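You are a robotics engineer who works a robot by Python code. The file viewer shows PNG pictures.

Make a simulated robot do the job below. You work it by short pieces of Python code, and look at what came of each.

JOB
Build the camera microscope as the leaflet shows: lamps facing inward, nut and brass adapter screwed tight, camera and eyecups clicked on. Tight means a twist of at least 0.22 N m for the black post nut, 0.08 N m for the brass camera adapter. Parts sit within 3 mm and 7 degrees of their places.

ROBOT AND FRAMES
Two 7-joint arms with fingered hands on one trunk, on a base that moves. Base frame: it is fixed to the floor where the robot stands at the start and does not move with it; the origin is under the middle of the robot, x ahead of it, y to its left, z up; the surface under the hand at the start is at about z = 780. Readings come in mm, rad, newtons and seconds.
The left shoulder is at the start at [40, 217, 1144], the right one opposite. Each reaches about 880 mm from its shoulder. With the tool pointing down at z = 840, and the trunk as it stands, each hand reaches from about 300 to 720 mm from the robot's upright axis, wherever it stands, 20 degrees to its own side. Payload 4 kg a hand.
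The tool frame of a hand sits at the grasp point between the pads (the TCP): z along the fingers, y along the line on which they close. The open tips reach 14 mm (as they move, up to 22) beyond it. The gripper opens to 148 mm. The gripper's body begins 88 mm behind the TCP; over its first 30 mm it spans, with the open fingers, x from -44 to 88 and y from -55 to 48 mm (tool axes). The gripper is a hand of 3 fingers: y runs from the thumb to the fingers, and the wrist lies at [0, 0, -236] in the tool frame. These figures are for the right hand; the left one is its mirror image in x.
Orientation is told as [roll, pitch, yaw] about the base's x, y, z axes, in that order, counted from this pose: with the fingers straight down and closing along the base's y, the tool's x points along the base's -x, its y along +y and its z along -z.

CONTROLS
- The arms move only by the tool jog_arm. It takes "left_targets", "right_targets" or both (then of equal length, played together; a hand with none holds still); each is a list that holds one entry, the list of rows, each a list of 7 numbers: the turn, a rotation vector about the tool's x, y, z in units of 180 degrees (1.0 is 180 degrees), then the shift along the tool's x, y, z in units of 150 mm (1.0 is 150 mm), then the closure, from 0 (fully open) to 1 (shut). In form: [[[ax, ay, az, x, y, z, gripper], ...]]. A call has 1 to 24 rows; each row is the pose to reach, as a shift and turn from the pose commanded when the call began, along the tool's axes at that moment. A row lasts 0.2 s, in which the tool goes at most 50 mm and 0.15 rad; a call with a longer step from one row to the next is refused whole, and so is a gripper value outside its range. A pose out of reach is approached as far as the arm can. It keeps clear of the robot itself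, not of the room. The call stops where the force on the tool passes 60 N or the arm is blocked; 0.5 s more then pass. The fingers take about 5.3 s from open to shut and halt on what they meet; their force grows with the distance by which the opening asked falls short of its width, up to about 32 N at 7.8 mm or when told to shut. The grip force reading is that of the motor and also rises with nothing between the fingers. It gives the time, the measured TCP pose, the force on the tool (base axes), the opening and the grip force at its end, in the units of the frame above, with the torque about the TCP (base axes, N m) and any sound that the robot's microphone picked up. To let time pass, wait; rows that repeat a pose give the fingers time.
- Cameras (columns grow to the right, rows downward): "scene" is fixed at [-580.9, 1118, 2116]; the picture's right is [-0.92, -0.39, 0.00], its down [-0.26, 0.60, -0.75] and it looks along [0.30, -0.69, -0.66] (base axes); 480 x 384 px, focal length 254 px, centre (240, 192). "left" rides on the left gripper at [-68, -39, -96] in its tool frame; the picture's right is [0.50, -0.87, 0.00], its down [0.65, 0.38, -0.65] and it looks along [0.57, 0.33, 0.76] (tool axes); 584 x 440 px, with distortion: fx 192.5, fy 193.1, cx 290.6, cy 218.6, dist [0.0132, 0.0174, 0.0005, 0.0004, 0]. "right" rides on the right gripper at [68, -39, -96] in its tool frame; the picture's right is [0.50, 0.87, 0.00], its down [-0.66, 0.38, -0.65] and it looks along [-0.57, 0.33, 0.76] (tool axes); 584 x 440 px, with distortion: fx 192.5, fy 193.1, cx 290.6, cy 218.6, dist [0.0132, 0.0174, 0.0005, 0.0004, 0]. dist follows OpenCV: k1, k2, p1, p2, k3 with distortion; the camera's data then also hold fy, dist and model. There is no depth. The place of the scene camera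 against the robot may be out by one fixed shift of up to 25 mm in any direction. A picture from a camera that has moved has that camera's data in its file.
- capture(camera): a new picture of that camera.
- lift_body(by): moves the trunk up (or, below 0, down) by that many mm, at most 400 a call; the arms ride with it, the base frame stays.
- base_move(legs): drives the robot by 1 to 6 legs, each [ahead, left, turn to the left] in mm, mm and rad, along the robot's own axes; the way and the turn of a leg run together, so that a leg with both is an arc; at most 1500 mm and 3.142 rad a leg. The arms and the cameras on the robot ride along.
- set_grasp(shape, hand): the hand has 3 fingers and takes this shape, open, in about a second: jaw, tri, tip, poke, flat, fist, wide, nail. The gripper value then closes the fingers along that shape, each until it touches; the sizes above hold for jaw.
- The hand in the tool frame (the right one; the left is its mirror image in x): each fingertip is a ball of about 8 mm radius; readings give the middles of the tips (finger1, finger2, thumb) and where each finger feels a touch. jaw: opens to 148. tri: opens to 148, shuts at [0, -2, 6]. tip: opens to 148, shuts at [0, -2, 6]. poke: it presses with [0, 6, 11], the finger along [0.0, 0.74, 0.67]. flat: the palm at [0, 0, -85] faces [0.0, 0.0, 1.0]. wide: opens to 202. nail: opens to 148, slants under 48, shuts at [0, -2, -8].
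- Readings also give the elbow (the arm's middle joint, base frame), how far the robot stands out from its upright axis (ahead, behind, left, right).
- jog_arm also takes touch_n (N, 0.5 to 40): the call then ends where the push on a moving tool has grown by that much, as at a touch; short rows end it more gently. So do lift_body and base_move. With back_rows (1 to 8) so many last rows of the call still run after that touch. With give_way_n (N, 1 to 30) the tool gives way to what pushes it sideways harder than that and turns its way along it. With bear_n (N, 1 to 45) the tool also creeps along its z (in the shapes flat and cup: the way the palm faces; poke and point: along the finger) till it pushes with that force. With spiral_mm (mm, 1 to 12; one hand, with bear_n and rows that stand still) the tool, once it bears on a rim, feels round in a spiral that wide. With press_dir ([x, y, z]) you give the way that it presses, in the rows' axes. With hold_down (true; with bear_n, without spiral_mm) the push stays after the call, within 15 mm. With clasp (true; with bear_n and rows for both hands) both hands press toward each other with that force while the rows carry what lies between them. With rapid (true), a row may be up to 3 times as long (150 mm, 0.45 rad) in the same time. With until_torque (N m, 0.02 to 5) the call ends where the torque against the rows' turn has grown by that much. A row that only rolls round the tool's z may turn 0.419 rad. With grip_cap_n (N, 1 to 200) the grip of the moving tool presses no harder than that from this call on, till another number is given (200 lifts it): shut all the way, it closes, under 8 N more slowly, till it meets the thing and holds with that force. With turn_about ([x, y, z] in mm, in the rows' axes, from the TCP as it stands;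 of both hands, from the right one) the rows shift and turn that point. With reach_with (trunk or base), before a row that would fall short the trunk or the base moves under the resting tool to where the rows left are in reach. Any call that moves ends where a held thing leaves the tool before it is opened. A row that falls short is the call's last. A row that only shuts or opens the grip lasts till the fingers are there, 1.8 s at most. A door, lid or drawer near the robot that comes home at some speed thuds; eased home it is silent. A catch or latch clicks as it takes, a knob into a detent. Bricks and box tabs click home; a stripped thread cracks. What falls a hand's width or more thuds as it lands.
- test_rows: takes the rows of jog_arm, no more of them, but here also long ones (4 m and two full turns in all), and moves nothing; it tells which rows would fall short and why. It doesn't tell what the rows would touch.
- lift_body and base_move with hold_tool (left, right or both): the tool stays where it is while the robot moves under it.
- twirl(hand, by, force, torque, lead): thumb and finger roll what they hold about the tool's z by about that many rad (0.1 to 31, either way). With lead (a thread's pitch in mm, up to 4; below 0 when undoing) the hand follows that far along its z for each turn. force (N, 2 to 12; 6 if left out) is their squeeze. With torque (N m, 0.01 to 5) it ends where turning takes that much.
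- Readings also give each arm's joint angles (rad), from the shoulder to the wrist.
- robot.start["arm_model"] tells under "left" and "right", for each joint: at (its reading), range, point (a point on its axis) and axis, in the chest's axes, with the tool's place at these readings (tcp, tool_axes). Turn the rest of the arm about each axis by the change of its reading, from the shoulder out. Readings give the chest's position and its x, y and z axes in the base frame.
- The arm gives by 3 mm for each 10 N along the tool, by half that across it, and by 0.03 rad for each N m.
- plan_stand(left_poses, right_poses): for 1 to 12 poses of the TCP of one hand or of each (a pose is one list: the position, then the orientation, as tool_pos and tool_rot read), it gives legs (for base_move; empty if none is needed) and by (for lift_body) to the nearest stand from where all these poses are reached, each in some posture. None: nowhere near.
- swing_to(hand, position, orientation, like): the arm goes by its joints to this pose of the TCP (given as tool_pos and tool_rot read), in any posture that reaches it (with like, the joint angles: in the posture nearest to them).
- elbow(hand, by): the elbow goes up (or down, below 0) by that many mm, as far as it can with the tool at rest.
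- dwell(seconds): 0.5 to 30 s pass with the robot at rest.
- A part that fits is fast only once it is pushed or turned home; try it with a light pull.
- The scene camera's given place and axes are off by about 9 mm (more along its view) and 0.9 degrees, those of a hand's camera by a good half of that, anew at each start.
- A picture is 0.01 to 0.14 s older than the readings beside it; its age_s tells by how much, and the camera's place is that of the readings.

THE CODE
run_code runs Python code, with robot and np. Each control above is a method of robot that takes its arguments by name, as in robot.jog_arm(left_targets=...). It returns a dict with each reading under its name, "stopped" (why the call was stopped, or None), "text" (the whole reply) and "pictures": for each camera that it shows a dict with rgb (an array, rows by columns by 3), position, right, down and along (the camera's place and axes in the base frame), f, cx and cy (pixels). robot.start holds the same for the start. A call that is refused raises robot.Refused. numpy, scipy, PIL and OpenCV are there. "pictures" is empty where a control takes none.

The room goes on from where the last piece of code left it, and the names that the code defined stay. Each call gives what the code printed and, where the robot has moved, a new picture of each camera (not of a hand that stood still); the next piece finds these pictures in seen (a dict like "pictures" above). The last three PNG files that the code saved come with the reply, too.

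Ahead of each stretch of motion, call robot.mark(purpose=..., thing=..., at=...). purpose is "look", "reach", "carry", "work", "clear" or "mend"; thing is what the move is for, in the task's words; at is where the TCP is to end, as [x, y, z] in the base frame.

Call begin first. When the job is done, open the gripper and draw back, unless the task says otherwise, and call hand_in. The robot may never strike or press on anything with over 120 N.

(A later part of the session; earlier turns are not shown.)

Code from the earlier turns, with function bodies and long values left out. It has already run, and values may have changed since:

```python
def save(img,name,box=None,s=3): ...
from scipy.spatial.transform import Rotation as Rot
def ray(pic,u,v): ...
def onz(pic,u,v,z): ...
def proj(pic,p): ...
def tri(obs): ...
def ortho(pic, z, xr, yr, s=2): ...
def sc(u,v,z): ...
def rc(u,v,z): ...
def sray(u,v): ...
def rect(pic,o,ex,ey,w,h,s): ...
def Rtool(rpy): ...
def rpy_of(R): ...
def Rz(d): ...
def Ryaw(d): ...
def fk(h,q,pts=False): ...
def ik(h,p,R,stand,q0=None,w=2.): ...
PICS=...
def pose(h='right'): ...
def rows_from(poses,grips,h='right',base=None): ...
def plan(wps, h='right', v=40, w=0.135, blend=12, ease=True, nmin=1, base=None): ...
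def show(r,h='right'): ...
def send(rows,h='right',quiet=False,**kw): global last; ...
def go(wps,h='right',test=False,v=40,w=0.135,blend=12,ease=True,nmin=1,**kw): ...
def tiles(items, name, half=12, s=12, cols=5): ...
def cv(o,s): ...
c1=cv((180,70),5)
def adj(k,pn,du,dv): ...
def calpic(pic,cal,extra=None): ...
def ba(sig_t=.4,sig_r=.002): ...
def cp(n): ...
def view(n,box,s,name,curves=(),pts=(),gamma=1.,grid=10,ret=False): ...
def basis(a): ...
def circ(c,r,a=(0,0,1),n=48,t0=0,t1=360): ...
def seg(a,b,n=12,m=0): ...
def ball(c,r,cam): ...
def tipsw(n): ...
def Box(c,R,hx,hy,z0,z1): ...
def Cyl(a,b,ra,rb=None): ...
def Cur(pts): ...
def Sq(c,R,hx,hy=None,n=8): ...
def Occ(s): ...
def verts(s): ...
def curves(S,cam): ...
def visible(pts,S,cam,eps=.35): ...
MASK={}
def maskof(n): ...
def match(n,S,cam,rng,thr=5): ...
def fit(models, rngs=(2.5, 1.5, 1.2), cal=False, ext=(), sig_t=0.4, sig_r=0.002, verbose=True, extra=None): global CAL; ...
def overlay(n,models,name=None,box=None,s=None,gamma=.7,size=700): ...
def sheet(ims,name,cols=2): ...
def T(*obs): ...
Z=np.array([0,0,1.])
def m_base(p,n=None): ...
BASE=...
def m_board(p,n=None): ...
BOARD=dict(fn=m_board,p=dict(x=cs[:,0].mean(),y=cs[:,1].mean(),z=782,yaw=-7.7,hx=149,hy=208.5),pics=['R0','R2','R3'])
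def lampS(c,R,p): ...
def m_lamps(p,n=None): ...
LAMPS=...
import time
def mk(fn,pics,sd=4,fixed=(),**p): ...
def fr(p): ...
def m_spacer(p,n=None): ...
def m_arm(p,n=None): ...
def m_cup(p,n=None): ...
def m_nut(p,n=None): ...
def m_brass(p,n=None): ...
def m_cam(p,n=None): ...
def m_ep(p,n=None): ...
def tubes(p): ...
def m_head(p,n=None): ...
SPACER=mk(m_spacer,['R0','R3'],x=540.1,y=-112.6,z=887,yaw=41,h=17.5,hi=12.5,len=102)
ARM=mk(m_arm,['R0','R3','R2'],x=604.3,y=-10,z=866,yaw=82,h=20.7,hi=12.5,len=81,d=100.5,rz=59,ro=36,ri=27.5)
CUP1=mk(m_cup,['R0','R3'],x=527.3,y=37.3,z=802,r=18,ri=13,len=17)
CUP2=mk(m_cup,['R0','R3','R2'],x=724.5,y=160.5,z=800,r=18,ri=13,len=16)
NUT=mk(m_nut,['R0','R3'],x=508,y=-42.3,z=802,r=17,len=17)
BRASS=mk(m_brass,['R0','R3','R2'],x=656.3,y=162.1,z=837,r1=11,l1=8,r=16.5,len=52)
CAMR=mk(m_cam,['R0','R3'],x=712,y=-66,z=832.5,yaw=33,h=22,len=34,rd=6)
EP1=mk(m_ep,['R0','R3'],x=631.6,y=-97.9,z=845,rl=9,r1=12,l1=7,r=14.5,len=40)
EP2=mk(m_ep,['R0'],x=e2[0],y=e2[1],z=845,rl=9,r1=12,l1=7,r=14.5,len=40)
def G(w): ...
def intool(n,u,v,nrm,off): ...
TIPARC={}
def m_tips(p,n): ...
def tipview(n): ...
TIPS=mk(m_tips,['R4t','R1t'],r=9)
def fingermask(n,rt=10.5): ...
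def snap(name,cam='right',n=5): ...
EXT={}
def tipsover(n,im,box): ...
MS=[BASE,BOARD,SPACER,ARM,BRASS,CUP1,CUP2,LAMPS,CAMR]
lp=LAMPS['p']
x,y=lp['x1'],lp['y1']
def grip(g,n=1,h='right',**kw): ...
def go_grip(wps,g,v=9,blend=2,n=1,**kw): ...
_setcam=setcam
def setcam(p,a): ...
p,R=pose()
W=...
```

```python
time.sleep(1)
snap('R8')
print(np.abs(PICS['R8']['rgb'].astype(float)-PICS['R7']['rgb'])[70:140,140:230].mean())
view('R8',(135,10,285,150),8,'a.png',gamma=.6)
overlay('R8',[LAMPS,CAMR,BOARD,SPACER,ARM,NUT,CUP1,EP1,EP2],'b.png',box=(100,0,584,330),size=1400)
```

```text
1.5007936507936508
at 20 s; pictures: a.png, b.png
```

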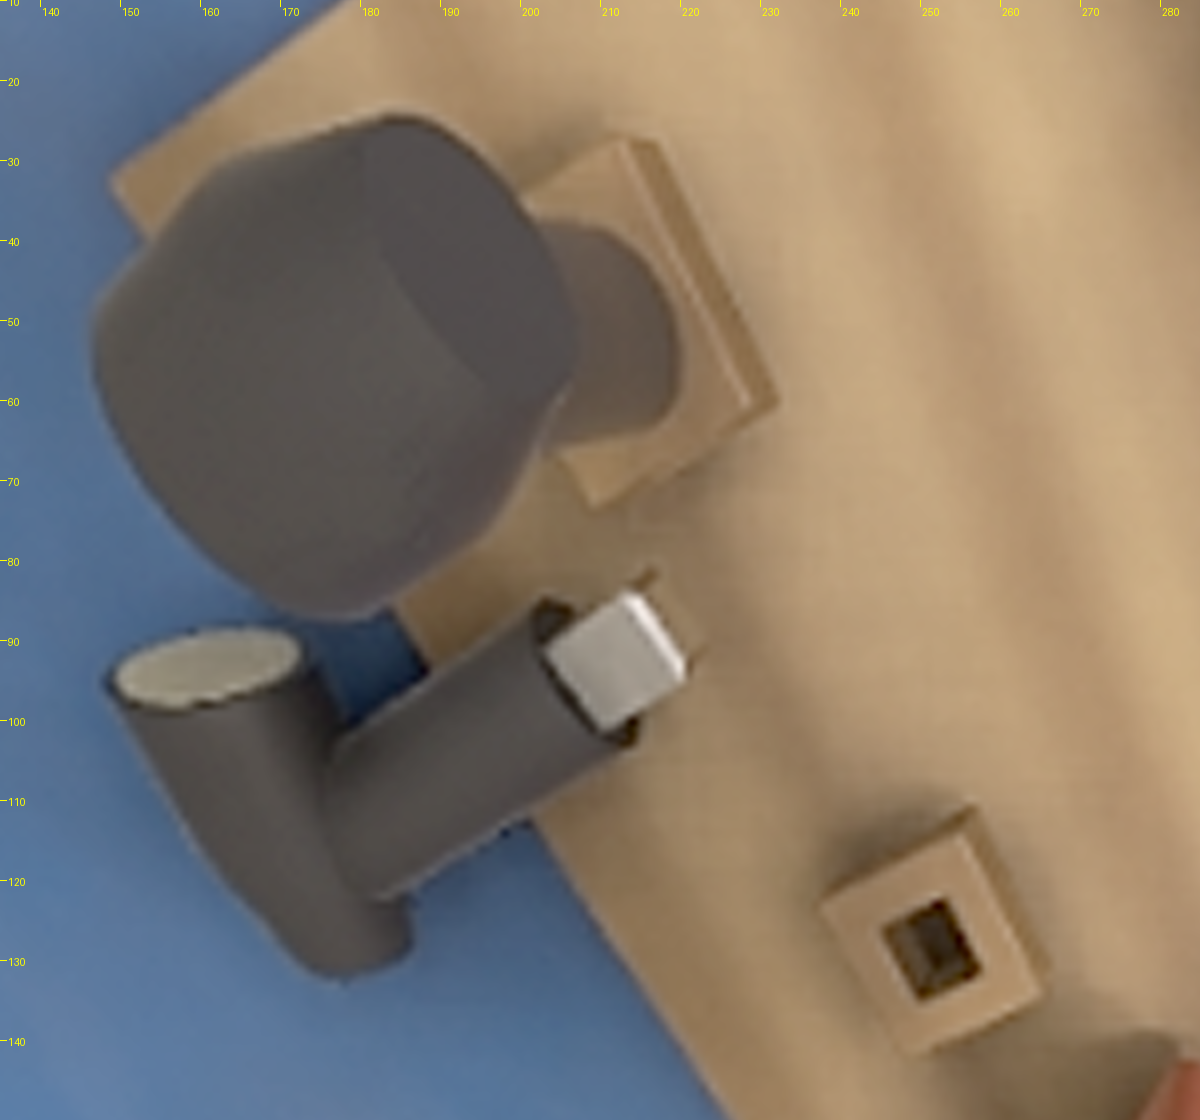

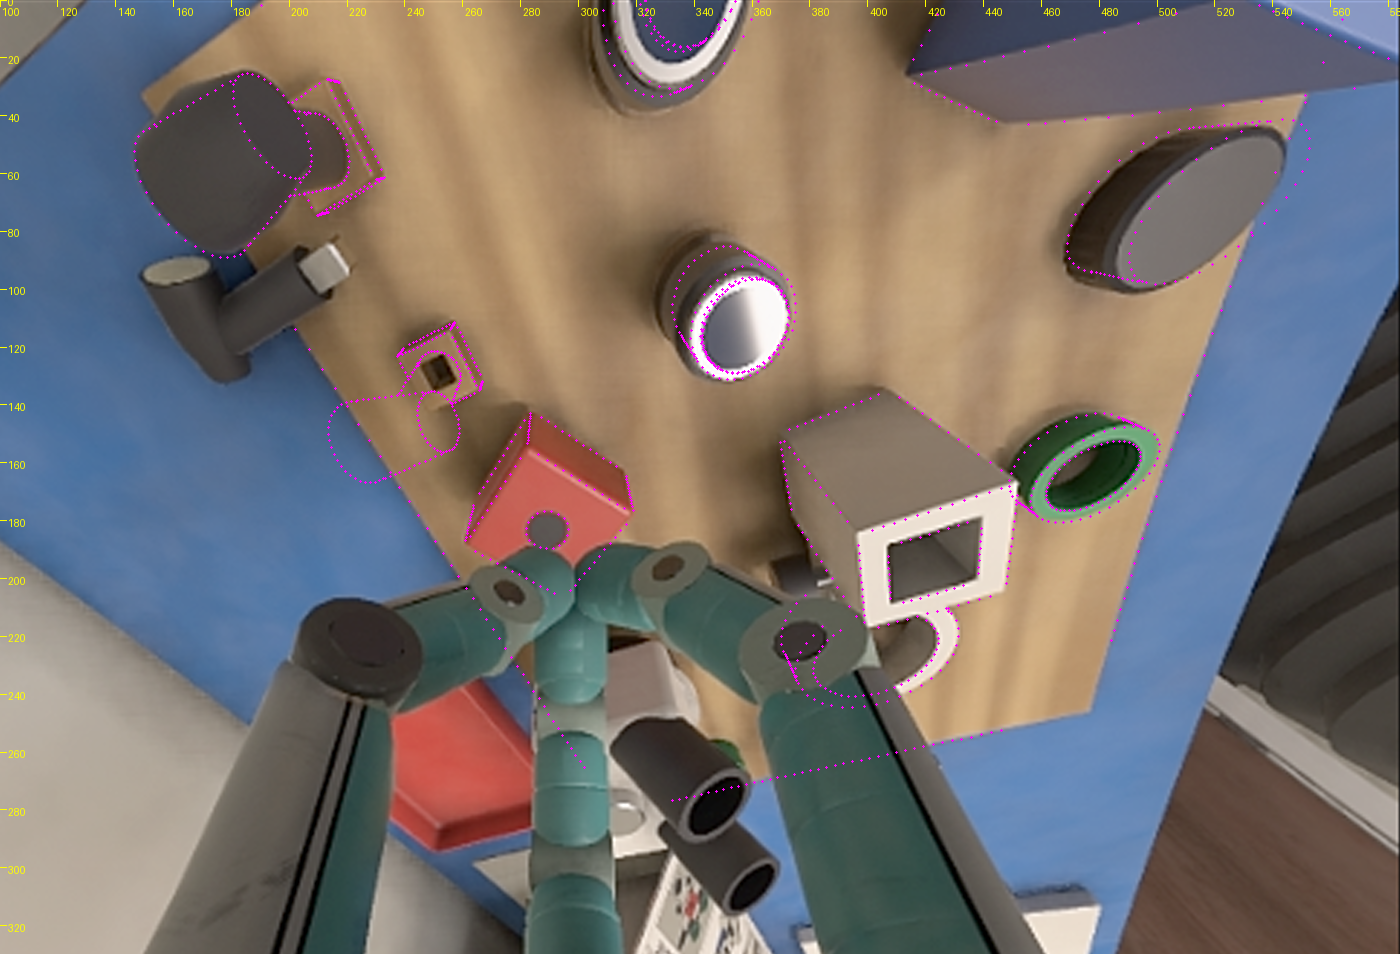

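```python
x,y=LAMPS['p']['x2'],LAMPS['p']['y2']
robot.mark(purpose="reach",thing="second lamp",at=[x,y,833])
go([((x,y,900),Ryaw(22.4),G(40)),((x,y,882),None,None)],v=24,blend=8)
p,R=pose()
go([((x,y,876),Ryaw(22.4),None),((x,y,846),None,None)],v=9,blend=2,touch_n=5)
snap('R9')
def lampS(c,R,p,peg=False):
    t=np.radians(p['tilt']);a=R@np.array([np.cos(t),0,-np.sin(t)]); b=c+R@[p['bx'],0,p['bz']]
    S=[Cyl(c,c+R@[0,0,48],p['rs']),Cyl(b,b+a*p['lc'],p['r0'],p['r1']),Cyl(b+a*p['lc'],b+a*p['len'],p['r1'])]
    if peg: S.append(Box(c,R,p['pw'],p['pw'],-p['pl'],0))
    return S
def m_lamp(p,n=None):
    c,R,L=fr(p)
    if 'R0' in LR.get(p['id'],{}): R=R@LR[p['id']]['R0']
    return lampS(c,R,p,p['peg'])
LR={}
LSH=dict(tilt=25.4,bx=-10.6,bz=57.4,rs=7.7,lc=15,len=33.4,r0=8,r1=12.2,pw=4.6,pl=10)
def m_holder(p,n=None):
    c,R,L=fr(p); return [Box(c,R,10.8,10.8,-13.5,0)]+[Occ(s) for s in lampS(c,R,LSH)]
L2=mk(m_lamp,['R5','R6','R8'],fixed=('id','peg','pw','pl'),id=0,peg=0,x=x,y=y,z=800,yaw=-7.7,**LSH);L2['sd']['z']=.2
fit([L2])
LSH.update({k:L2['p'][k] for k in LSH})
tipsover('R9',overlay('R9',[L2,BOARD],box=(180,110,380,290),size=1100),(180,110,380,290)).save('a.png')
```

```text
t 22.6 stop: None | pos [716.9, -187.0, 882.6] rot deg [ 0.06  0.   22.35] | F [-0.2, 0.3, 0.7] T [0.02, 0.0, -0.02] | w 39.4 gf 0.0 
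  tips [[23.8, 14.5, 6.4], [-23.6, 13.6, 6.4], [0.1, -27.6, 5.9]] q [1.478, 1.742, -1.597, 1.129, -2.054, 1.773, 0.543]
  > right joints allow a turn about the tool's z of: [2.443, -3.491]
t 24.9 stop: None | pos [715.6, -187.8, 847.6] rot deg [ 0.06  0.   22.35] | F [-0.3, -0.4, -0.1] T [0.02, -0.03, -0.01] | w 39.4 gf 0.0 
  tips [[23.8, 14.5, 6.4], [-23.6, 13.6, 6.4], [0.1, -27.6, 5.9]] q [1.468, 1.726, -1.723, 1.114, -1.92, 1.609, 0.602]
  > right joints allow a turn about the tool's z of: [2.443, -3.491]
camera place differs by [-0.655 -2.089  1.861]
m_lamp x=717.1±0.1, y=-187.8±0.0, z=800.0±0.2, yaw=-7.0±0.1, tilt=26.2±0.5, bx=-11.0±0.1, bz=58.5±0.3, rs=7.8±0.1, lc=16.8±0.2, len=34.8±0.3, r0=7.7±0.1, r1=11.7±0.0 | R5:125/0.66 R6:114/0.37 R8:155/0.20
at 25 s; pictures: scene, right, a.png
```

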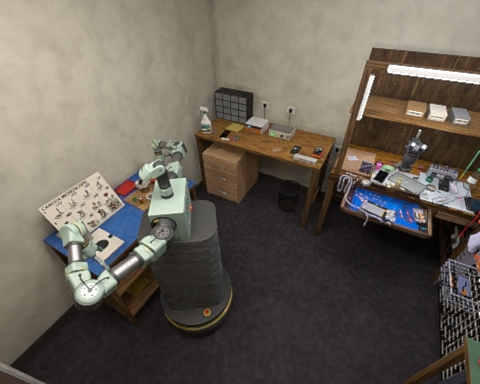

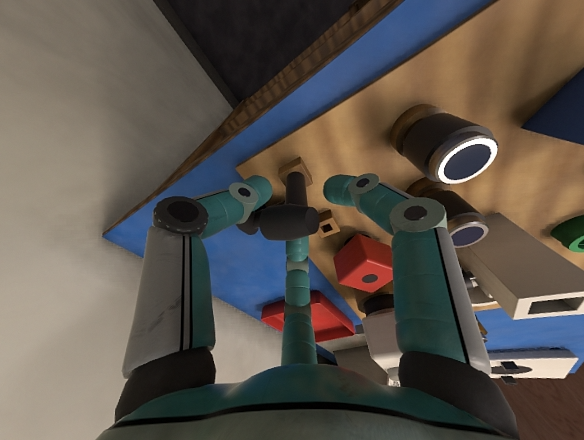

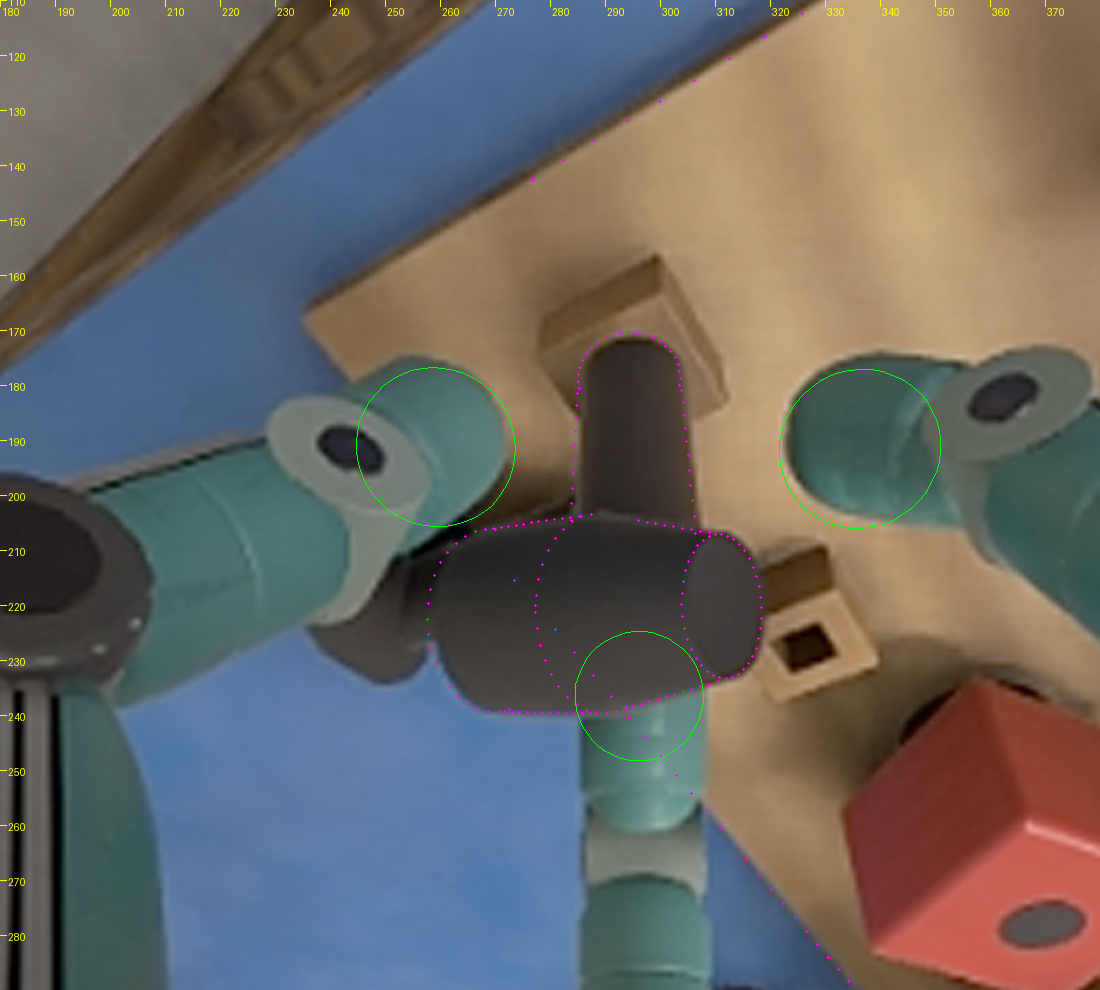

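```python
p,R=pose()
go_grip([((717.0,-186.8,834),R,G(32))],1,n=2,grip_cap_n=5)
snap('R10')
tipsover('R10',overlay('R10',[L2,BOARD],box=(220,130,380,280),size=1100),(220,130,380,280)).save('a.png')
```

```text
t 27.5 stop: None | pos [718.3, -186.7, 831.8] rot deg [ 0.06  0.   22.35] | F [-0.9, -0.2, -0.4] T [-0.01, 0.03, 0.0] | w 11.2 gf 4.9 
  tips [[13.2, 6.6, 5.6], [-10.7, 5.4, 5.8], [-0.6, -13.7, 6.5]] q [1.459, 1.712, -1.773, 1.103, -1.862, 1.543, 0.625]
  > right_mean force: [-0.18, 0.1, 0.11]
  > right_touch: [[8.8, 3.0, 5.8], [-4.6, 3.2, 6.1], [0.6, -8.0, 5.5]]
  > right joints allow a turn about the tool's z of: [2.443, -3.491]
at 28 s; pictures: scene, right, a.png
```

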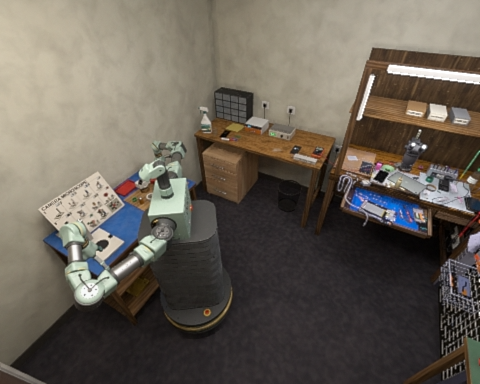

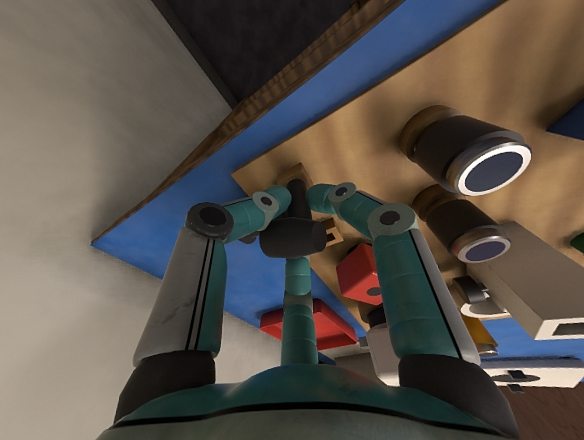

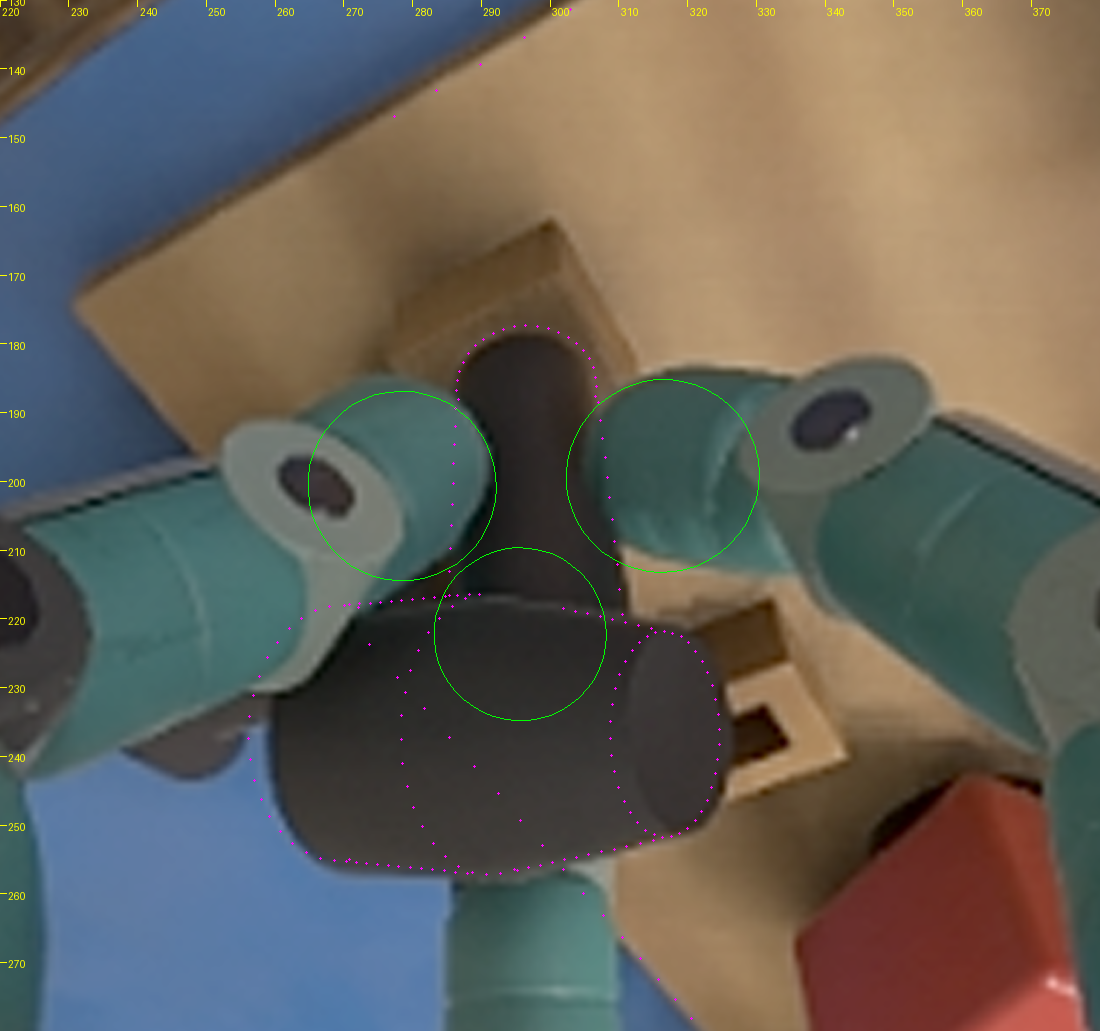

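```python
p,R=pose()
robot.mark(purpose="carry",thing="lamp",at=[621,508,842])
go([(p+[-.7,-.4,16],R,None)],v=5)
snap('R11')
def toTool(m,n):
    c,R,_=fr(m['p']); P_=PICS[n];Rt=Rtool(P_['tr']); return Rt.T@(c-P_['tp']),Rt.T@R
def setpose(m,c,R):
    a=R[:,2]; rx=-np.degrees(np.arcsin(a[1])); ry=np.degrees(np.arctan2(a[0],a[2]))
    Q=Rot.from_euler('xy',[rx,ry],degrees=True).as_matrix().T@R
    m['p'].update(x=c[0],y=c[1],z=c[2],rx=rx,ry=ry,yaw=np.degrees(np.arctan2(Q[1,0],Q[0,0])))
def held(m,n,g,sd=dict(x=2,y=2,z=.7,rx=3,ry=3,yaw=5)):
    P_=PICS[n];Rt=Rtool(P_['tr']); h=dict(fn=m['fn'],p=dict(m['p']),pics=[n],sd=dict(sd)); setpose(h,P_['tp']+Rt@g[0],Rt@g[1]); return h
g=toTool(L2,'R10'); H=held(L2,'R11',g);H['p']['peg']=1
tipsover('R11',overlay('R11',[H,BOARD],box=(220,130,380,280),size=1100),(220,130,380,280)).save('a.png')
```

```text
t 29.1 stop: None | pos [719.3, -185.3, 847.4] rot deg [ 0.06  0.   22.35] | F [-0.8, -0.8, -0.2] T [-0.02, 0.03, 0.01] | w 12.6 gf 5.0 
  tips [[13.2, 6.6, 5.6], [-10.7, 5.4, 5.8], [-0.6, -13.7, 6.5]] q [1.539, 1.724, -1.768, 1.112, -1.951, 1.634, 0.597]
  > right_touch: [[7.7, 4.3, 6.0], [-6.5, 3.1, 6.4], [-0.3, -8.2, 6.0]]
  > right joints allow a turn about the tool's z of: [2.443, -3.491]
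at 29 s; pictures: scene, right, a.png
```

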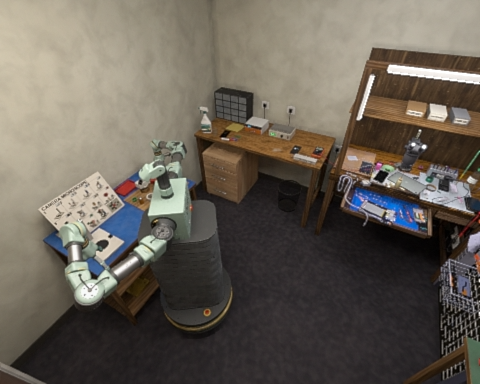

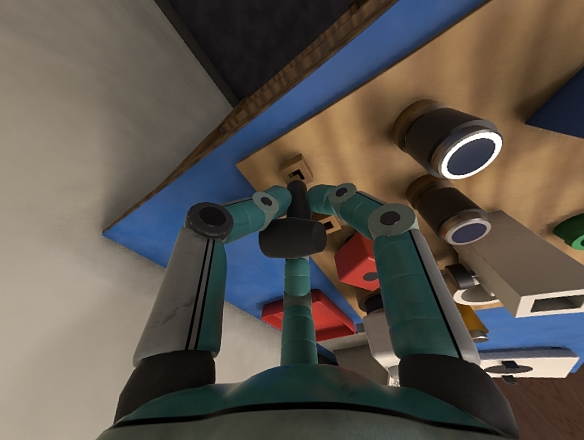

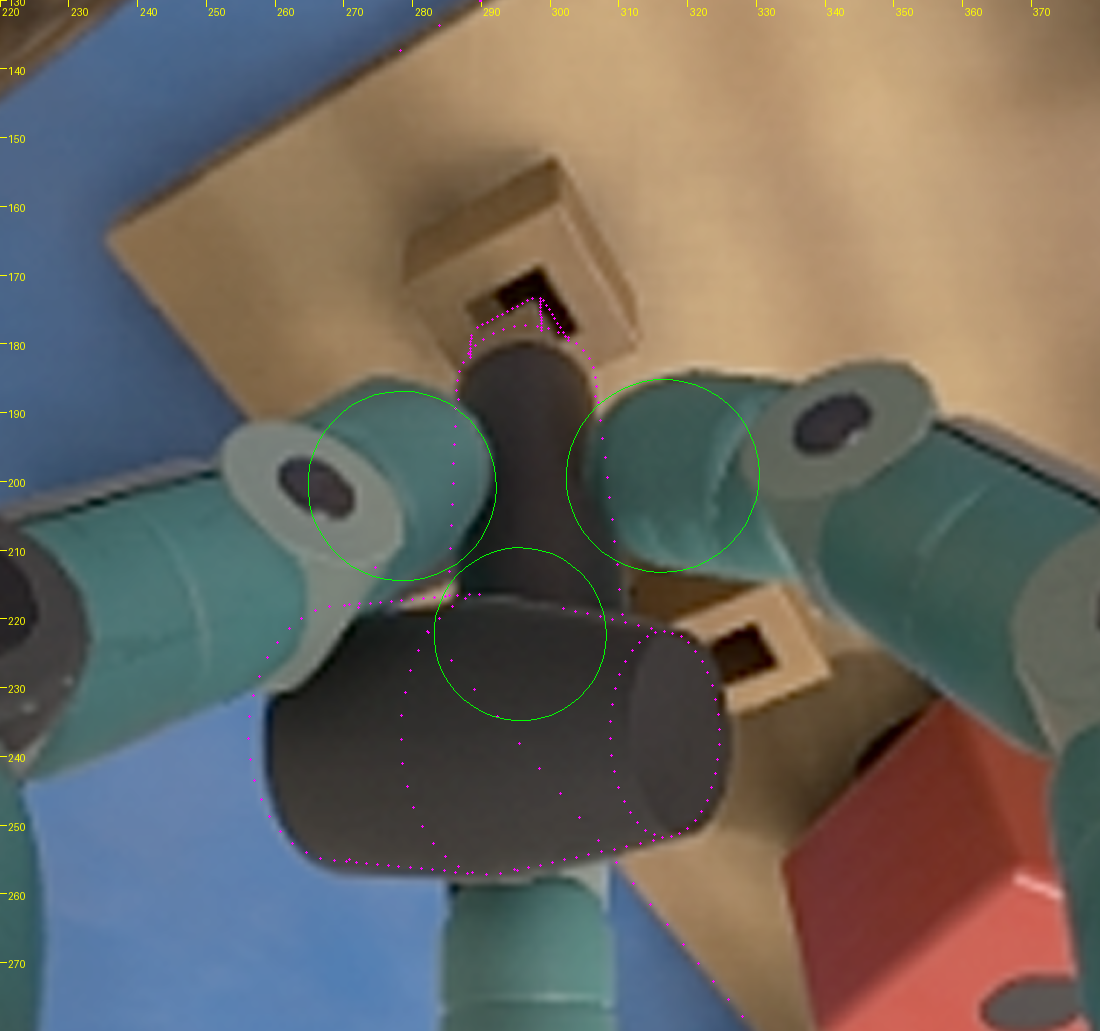

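```python
fit([H],rngs=(3,2,1.2)); g=toTool(H,'R11'); print(g[0])
p,R=pose()
W=[(p+[-10,15,55],R,None),((650,-30,950),Ryaw(42),None),((621,430,930),Ryaw(108),None),((621,508,866),Ryaw(115),None)]
go(W,blend=12,v=34)
snap('R12')
H=held(H,'R12',g);fit([H],rngs=(3,2,1.2)); g=toTool(H,'R12'); print(g[0])
tipsover('R12',overlay('R12',[BASE,H],box=(220,130,380,280),size=1100),(220,130,380,280)).save('a.png')
overlay('R12',[BASE],'b.png',size=1100)
```

```text
m_lamp x=719.6±0.2, y=-185.1±0.2, z=815.5±0.2, rx=0.2±0.2, ry=-2.2±0.1, yaw=-6.4±0.3 | R11:122/0.19
[-0.362  0.066 31.862]
t 35.8 stop: None | pos [616.5, 506.8, 866.3] rot deg [ -0.06  -0.06 115.28] | F [1.5, -0.3, -0.4] T [-0.01, -0.03, 0.01] | w 12.5 gf 4.6 
  tips [[13.3, 8.1, 5.1], [-10.7, 5.4, 5.8], [-0.6, -13.7, 6.5]] q [1.456, 0.529, -1.532, 1.805, -2.295, 1.915, 0.744]
  > right_touch: [[7.6, 4.4, 5.9], [-6.0, 2.8, 6.6], [0.1, -7.8, 5.7]]
  > right joints allow a turn about the tool's z of: [2.618, -3.84]
camera place differs by [ 1.022 -3.37   0.769]
m_lamp x=616.5±0.3, y=506.5±0.3, z=834.3±0.2, rx=0.5±0.3, ry=-1.2±0.3, yaw=87.3±0.6 | R12:109/0.40
[ 0.285  0.132 31.974]
at 36 s; pictures: scene, right, a.png, b.png
```

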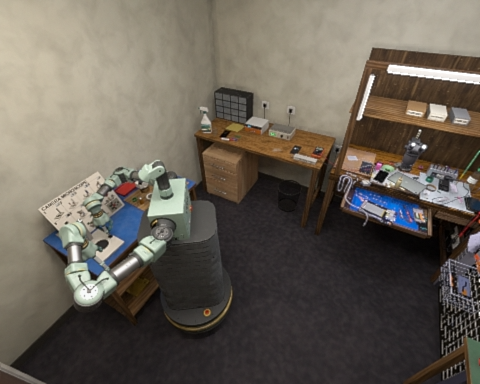

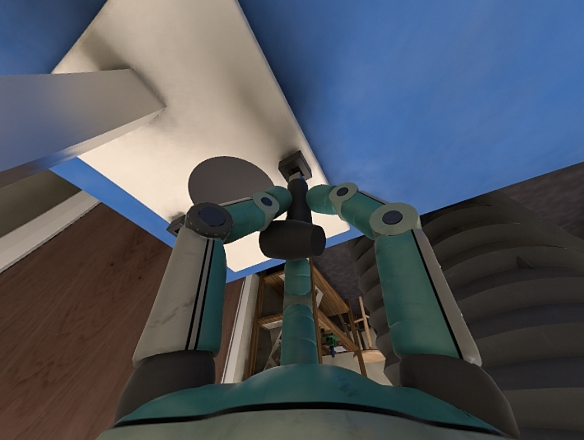

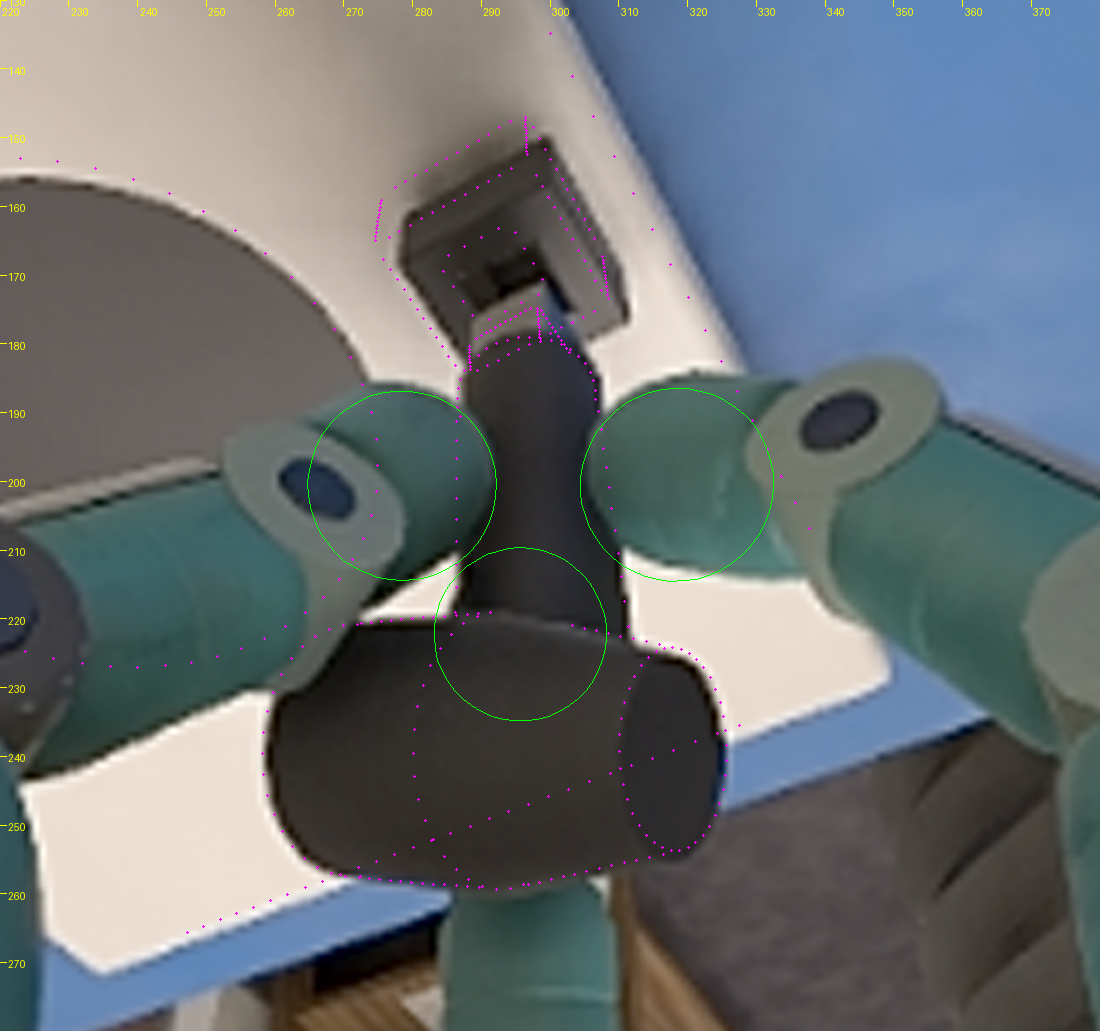

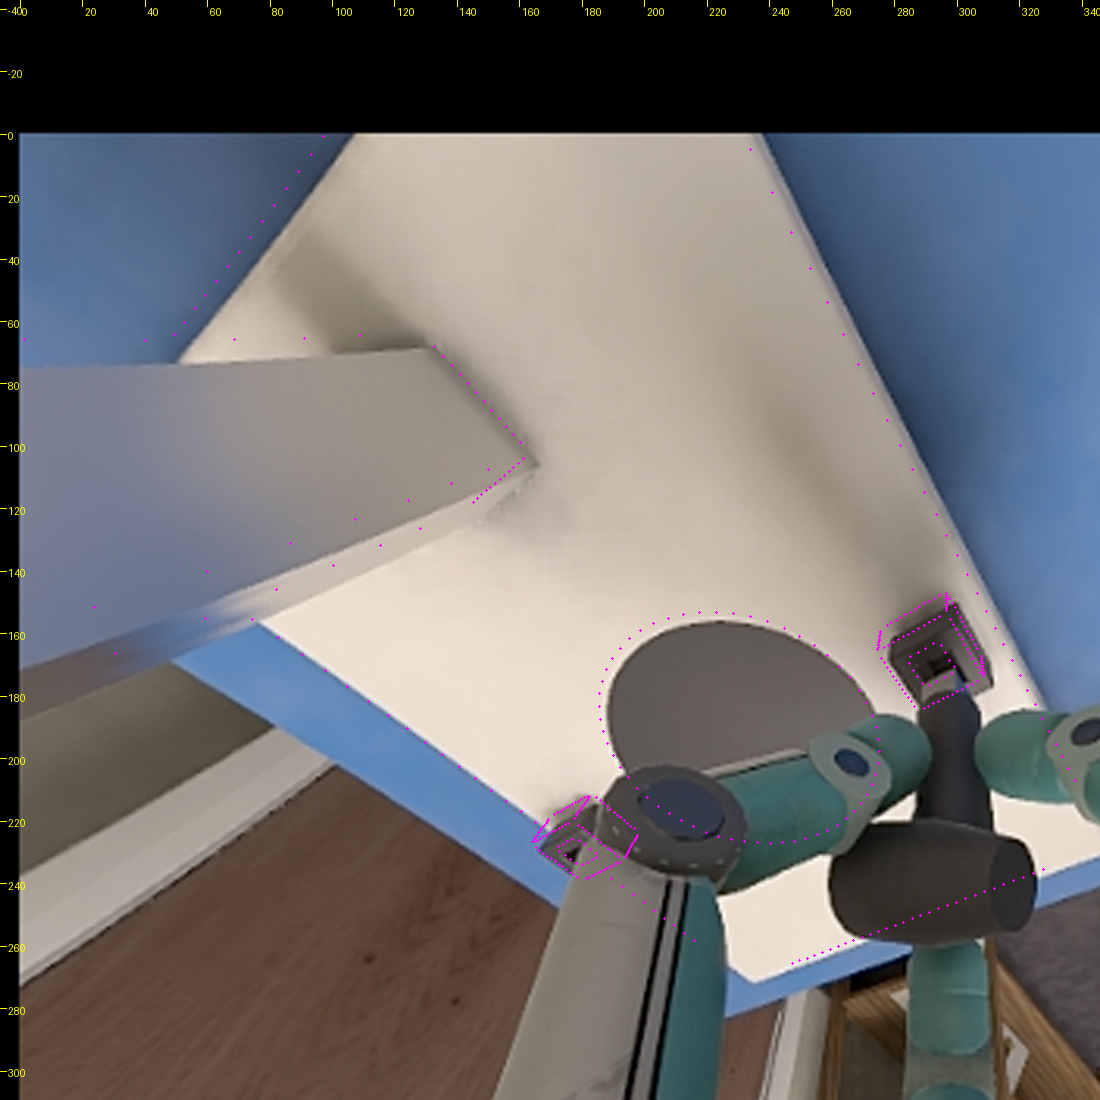

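```python
print(T(('R12',298.8,157.2),('R1',*c1(437,250))),onz(cp('R12'),298.8,157.2,811))
BASE['pics'].append('R12'); MASK['R12'].append([(284,170),(304,168),(330,220),(330,262),(255,262),(255,220)])
b=dict(fn=m_base,p=dict(BASE['p']),pics=['R12'],sd=dict(x=5,y=5,z=3,yaw=1));b['p'].update(x=623.5,y=579.5,hx=119.6,hy=89.8,sy=72,px=100,ph=12,rd=45,sx=0,dx=15)
fit([b],rngs=(4,3,2,1.2))
BASE['p'].update(b['p'])
fit([BASE],rngs=(3,2,1.2),ext=['R1','R2','R12'],sig_t=.7,sig_r=.003)
c=onz(cp('R8'),207.5,95,793.5);h=onz(cp('R8'),171,113,792);print(c,h,onz(cp('R8'),217,89.5,798),onz(cp('R8'),207,96,798))
LR[1]={'R0':np.array([[0,0,1.],[-1,0,0],[0,-1,0]])}
L1=mk(m_lamp,['R8'],fixed=('id','peg','tilt','bx','bz','rs','lc','len','r0','r1'),id=1,peg=1,x=c[0],y=c[1],z=793.7,rx=0,ry=1,yaw=-7,**LSH);L1['sd']['z']=.5
fit([L1],rngs=(4,3,2,1.2))
sheet([overlay('R12',[BASE,H],box=(265,140,325,200)),overlay('R8',[L1,BOARD],box=(135,60,235,160))],'a.png')
```

```text
(array([615.5, 503.5, 779.3]), array([-0.1,  0. , -0. , -0.1])) [627.439 496.568 811.   ]
m_base x=624.3±0.0, y=578.7±0.1, z=796.8±0.1, yaw=-5.0±0.0 | R12:212/0.27
code13:53: RuntimeWarning: invalid value encountered in cast
  m=maskof(n); iu=np.clip(np.round(uv).astype(int),0,[583,439]); ok&=m[iu[:,1],iu[:,0]]==0
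R1 [-0.223 -0.375 -0.449] [ 0.077 -0.057  0.069]
R2 [-0.945  0.382  0.066] [-0.046 -0.008 -0.078]
R12 [ 1.201 -0.     0.246] [0.349 0.041 0.092]
m_base x=626.0±0.5, y=577.8±0.7, z=799.5±1.1, yaw=-4.8±0.1, dx=14.6±0.1, hx=118.4±0.4, hy=89.0±0.3, rd=44.4±0.2, sx=-0.1±0.1, sy=71.4±0.3, so=10.6±0.1, sh=14.8±0.3, si=5.0±0.1, px=99.3±0.4, ph=11.9±0.1, pz=176.8±0.7, st=8.2±0.6, sr=2.8±0.2 | R1:602/0.17 R2:344/0.14 R12:209/0.13
[ 745.207 -168.637  793.5  ] [ 790.224 -176.484  792.   ] [ 732.421 -166.923  798.   ] [ 744.439 -168.041  798.   ]
m_lamp x=744.0±0.2, y=-168.4±0.1, z=793.9±0.5, rx=-5.7±0.5, ry=10.9±0.3, yaw=-5.0±0.1, pw=4.7±0.1, pl=13.1±0.2 | R8:266/0.20
at 36 s; pictures: a.png
```

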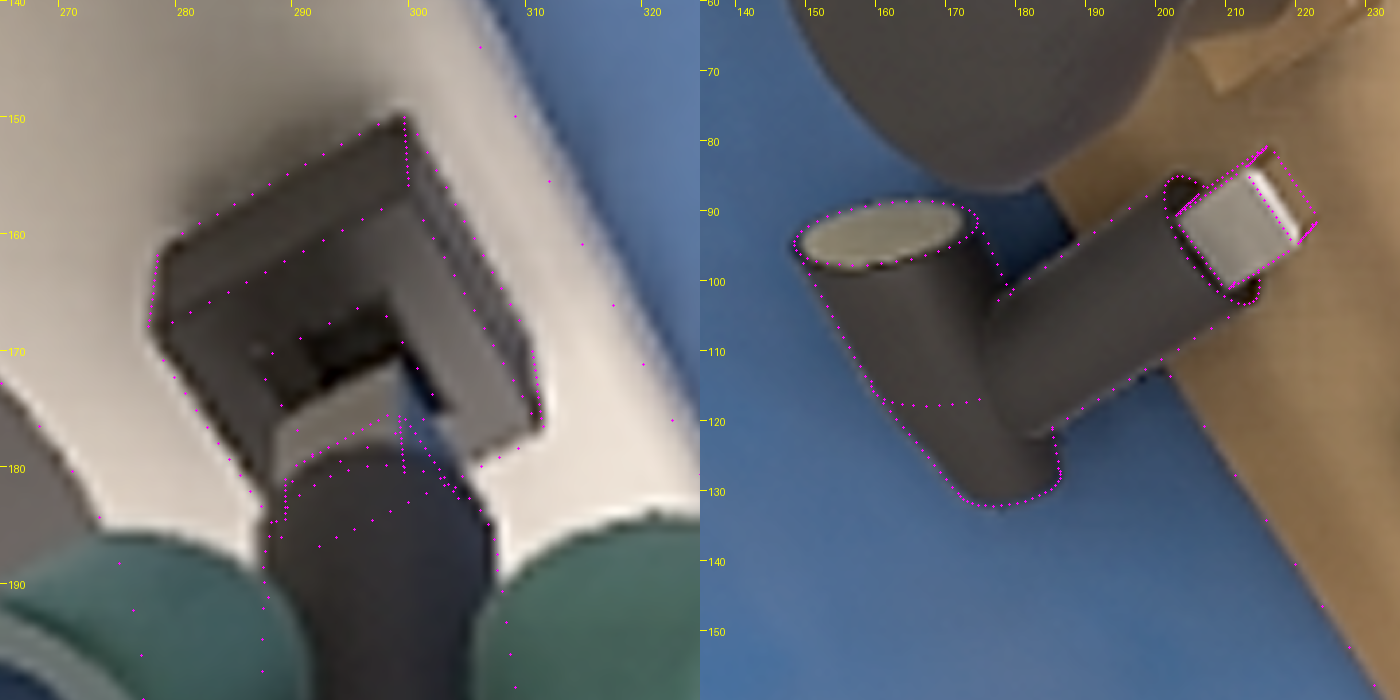

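```python
import warnings;warnings.filterwarnings('ignore')
LSH.update(pw=4.7,pl=13.1)
for k,v in dict(px=100,sy=72,sx=0).items(): BASE['p'][k]=v;BASE['sd'].pop(k,None)
fit([BASE],rngs=(2,1.2),ext=['R1','R2','R12'],sig_t=.7,sig_r=.003)
def m_sock(p,n=None):
    c,R,L=fr(p); return [Box(c,R,10.7,10.7,-14.7,0)]+Sq(c,R,5.05,n=6)+[Occ(s) for s in OCC]
def sockpos(sg): b=BASE['p'];return np.array([b['x'],b['y'],b['z']+b['sh']])+Rz(b['yaw'])@[0,sg*72,0]
def tcp_ext(n):
    P_=PICS[n];e=EXT.get(n,np.zeros(6)); return P_['tp']+e[:3],Rot.from_rotvec(e[3:]).as_matrix()@Rtool(P_['tr'])
def toTool(m,n):
    c,R,_=fr(m['p']); t,Rt=tcp_ext(n); return Rt.T@(c-t),Rt.T@R
def held(m,n,g,sd=dict(x=2,y=2,z=.7,rx=3,ry=3,yaw=5)):
    t,Rt=tcp_ext(n); h=dict(fn=m['fn'],p=dict(m['p']),pics=[n],sd=dict(sd)); setpose(h,t+Rt@g[0],Rt@g[1]); return h
fingermask('R12')
H=held(H,'R12',g);H['p'].update(pw=4.7,pl=13.1,x=H['p']['x']+.8,y=H['p']['y']-.6);fit([H],rngs=(2.5,2,1.2,1)); g=toTool(H,'R12'); print(g[0])
c,R,L=fr(H['p']); print('peg end',L(0,0,-13.1),'socket',sockpos(-1),'tcp',tcp_ext('R12')[0],'axis at tips',g[0]+g[1]@[0,0,26])
sheet([overlay('R12',[BASE,H],box=(265,140,325,200)),overlay('R12',[H],box=(245,165,345,265))],'a.png')
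```

```text
R1 [-0.606 -0.295  0.019] [ 0.098 -0.05   0.1  ]
R2 [-1.094  0.019  0.28 ] [-0.036 -0.005 -0.08 ]
R12 [ 1.731  0.25  -0.383] [0.354 0.035 0.097]
m_base x=626.1±0.5, y=578.9±0.4, z=797.8±0.5, yaw=-4.8±0.1, dx=14.8±0.1, hx=119.2±0.1, hy=89.6±0.1, rd=44.8±0.1, so=10.7±0.1, sh=14.9±0.2, si=5.0±0.1, ph=12.0±0.0, pz=177.9±0.4, st=8.4±0.6, sr=2.8±0.2 | R1:598/0.18 R2:343/0.12 R12:208/0.13
m_lamp x=618.9±0.2, y=506.4±0.2, z=834.0±0.3, rx=0.5±0.2, ry=-1.4±0.3, yaw=87.5±1.0 | R12:99/0.40
[ 1.121 -0.203 31.952]
peg end [619.202 506.47  820.863] socket [620.031 507.127 812.673] tcp [618.231 507.05  865.917] axis at tips [0.867 0.367 5.959]
at 36 s; pictures: a.png
```

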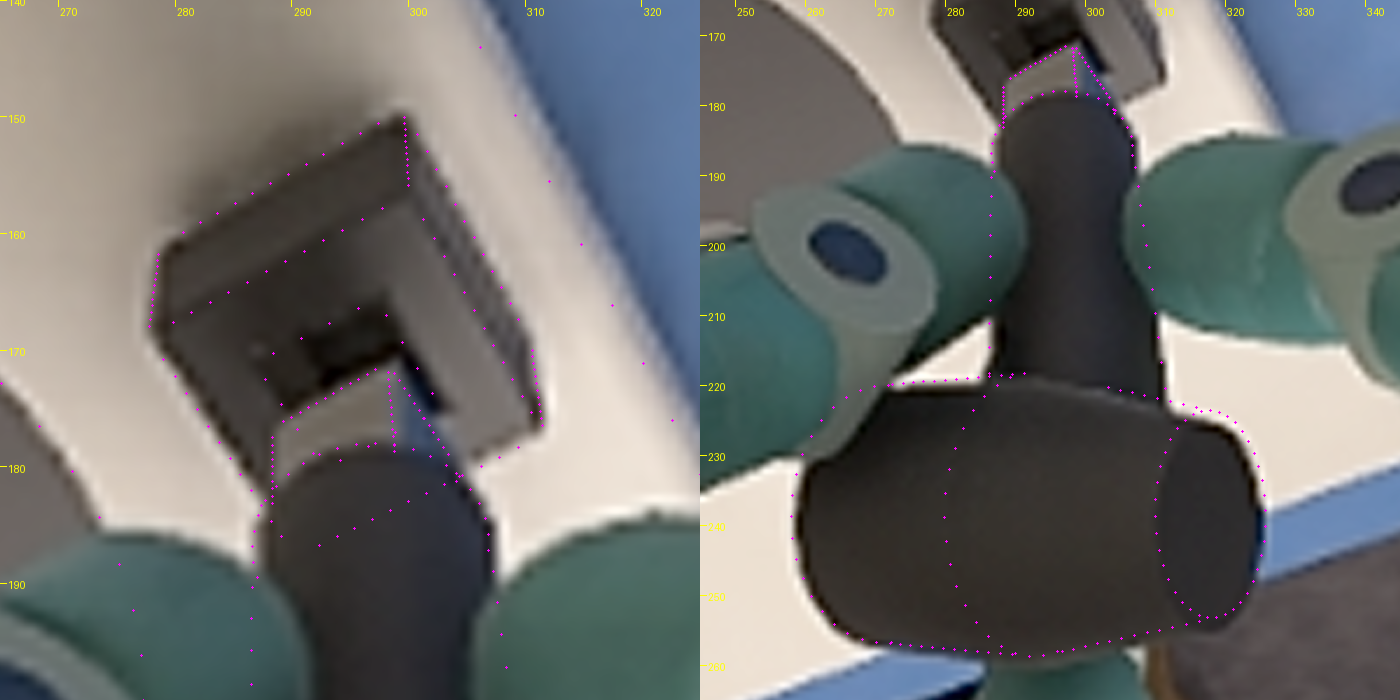

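```python
def m_hold1(p,n=None):
    S=[]
    for k in '12':
        c=np.array([LAMPS['p']['x'+k],LAMPS['p']['y'+k],800]);S+=[Box(c,Rz(-7.6),10.8,10.8,-13.5,0)]
    if n in('R9','R10','R11'): S+=[Occ(s) for s in lampS(np.array([717.5,-187,815.5 if n=='R11' else 800]),Rz(-7),dict(LSH,rs=10,r0=10,r1=14))]
    return S
HOLD=dict(fn=m_hold1,p={},sd={},pics=['R8','R9','R10','R11'])
def fixedm(m,pics): return dict(fn=m['fn'],p=dict(m['p']),sd={},pics=list(pics))
def m_ep(p,n=None):
    c,R,L=fr(p); return [Cur(circ(c,p['rl'],R@Z)),Cyl(L(0,0,-p['l1']),L(0,0,-.5),p['r1']),Cyl(L(0,0,-p['len']),L(0,0,-p['l1']),p['r'])]+([Cyl(L(0,0,-p['len']-p['bl']),L(0,0,-p['len']),p['br'])] if 'bl' in p else [])
EP1=mk(m_ep,['R0','R3','R4','R5','R6','R8'],x=634.5,y=-96.3,z=843.5,rl=10,r1=13.5,l1=7,r=16,len=36)
e2=T(('R0',211.2,190.3),('R9',468,162))[0];print(e2)
EP2=mk(m_ep,['R0','R4','R5','R6','R8','R9','R10','R11'],x=e2[0],y=e2[1],z=843.5,rl=10,r1=13.5,l1=7,r=16,len=36)
fit([EP1,EP2],rngs=(3,2.5,2,1.2))
N_=['R6','R8','R9','R10','R11']
fit([EP1,EP2,HOLD,fixedm(BOARD,N_),fixedm(CAMR,N_),fixedm(ARM,['R6','R8']),fixedm(SPACER,['R8'])],rngs=(3,2,1.2,1.2),ext=N_,sig_t=2,sig_r=.004)
for n in N_: print(n,PICS[n]['tp'],tcp_ext(n)[0],'rawcam-calc',PICS[n]['raw']['position']-PICS[n]['position'])
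sheet([overlay('R10',[EP2,EP1,CAMR,HOLD]),overlay('R6',[EP1,EP2])],'a.png')
```

```text
[ 624.  -160.2  845.7]
m_ep x=634.0±0.0, y=-96.0±0.0, z=844.4±0.1, rl=9.9±0.0, r1=12.5±0.0, l1=8.1±0.1, r=15.9±0.0, len=37.1±0.2 | R0:208/0.27 R3:206/0.35 R4:116/0.12 R5:173/0.39 R6:140/0.41 R8:196/0.39
m_ep x=625.0±0.0, y=-160.9±0.0, z=845.1±0.0, rl=10.8±0.0, r1=13.4±0.0, l1=7.4±0.1, r=15.8±0.0, len=35.4±0.1 | R0:203/0.39 R4:86/0.46 R5:69/0.43 R6:80/0.21 R8:88/0.82 R9:183/0.26 R10:121/0.45 R11:124/0.51
R6 [ 0.715  0.788 -1.02 ] [ 0.036 -0.067 -0.054]
R8 [0.091 0.392 0.443] [0.116 0.02  0.054]
R9 [ 0.848  0.29  -0.917] [-0.024 -0.052 -0.121]
R10 [-0.712  0.629 -0.263] [ 0.031 -0.037 -0.154]
R11 [-0.673 -0.699 -0.068] [ 0.061 -0.017 -0.105]
m_ep x=634.1±0.0, y=-96.0±0.0, z=844.8±0.1, rl=9.9±0.0, r1=12.5±0.0, l1=8.4±0.1, r=15.9±0.0, len=36.4±0.1 | R0:209/0.29 R3:202/0.32 R4:117/0.20 R5:178/0.20 R6:191/0.20 R8:193/0.11
m_ep x=625.7±0.0, y=-160.1±0.0, z=844.4±0.1, rl=9.9±0.0, r1=13.4±0.0, l1=7.9±0.0, r=15.9±0.0, len=36.0±0.1 | R0:198/0.20 R4:118/0.19 R5:105/0.26 R6:86/0.18 R8:98/0.14 R9:204/0.21 R10:204/0.20 R11:203/0.21
m_hold1  | R8:196/0.20 R9:165/0.12 R10:125/0.20 R11:116/0.10
m_board  | R6:39/0.10 R8:50/0.10 R9:56/0.10 R10:57/0.10 R11:58/0.10
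m_cam  | R6:49/0.38 R8:105/0.30 R9:107/0.23 R10:81/0.30 R11:82/0.30
m_arm  | R6:70/0.19 R8:124/0.19
m_spacer  | R8:40/0.10
R6 [ 725.5 -124.7  829.4] [ 726.215 -123.912  828.38 ] rawcam-calc [ 2.208  3.521 -1.812]
R8 [695.3 -84.4 918.2] [695.391 -84.008 918.643] rawcam-calc [ 0.362  2.214 -0.476]
R9 [ 715.6 -187.8  847.6] [ 716.448 -187.51   846.683] rawcam-calc [ 0.655  2.089 -1.861]
R10 [ 718.3 -186.7  831.8] [ 717.588 -186.071  831.537] rawcam-calc [0.355 2.389 0.639]
R11 [ 719.3 -185.3  847.4] [ 718.627 -185.999  847.332] rawcam-calc [-1.445  0.589  0.239]
at 36 s; pictures: a.png
```

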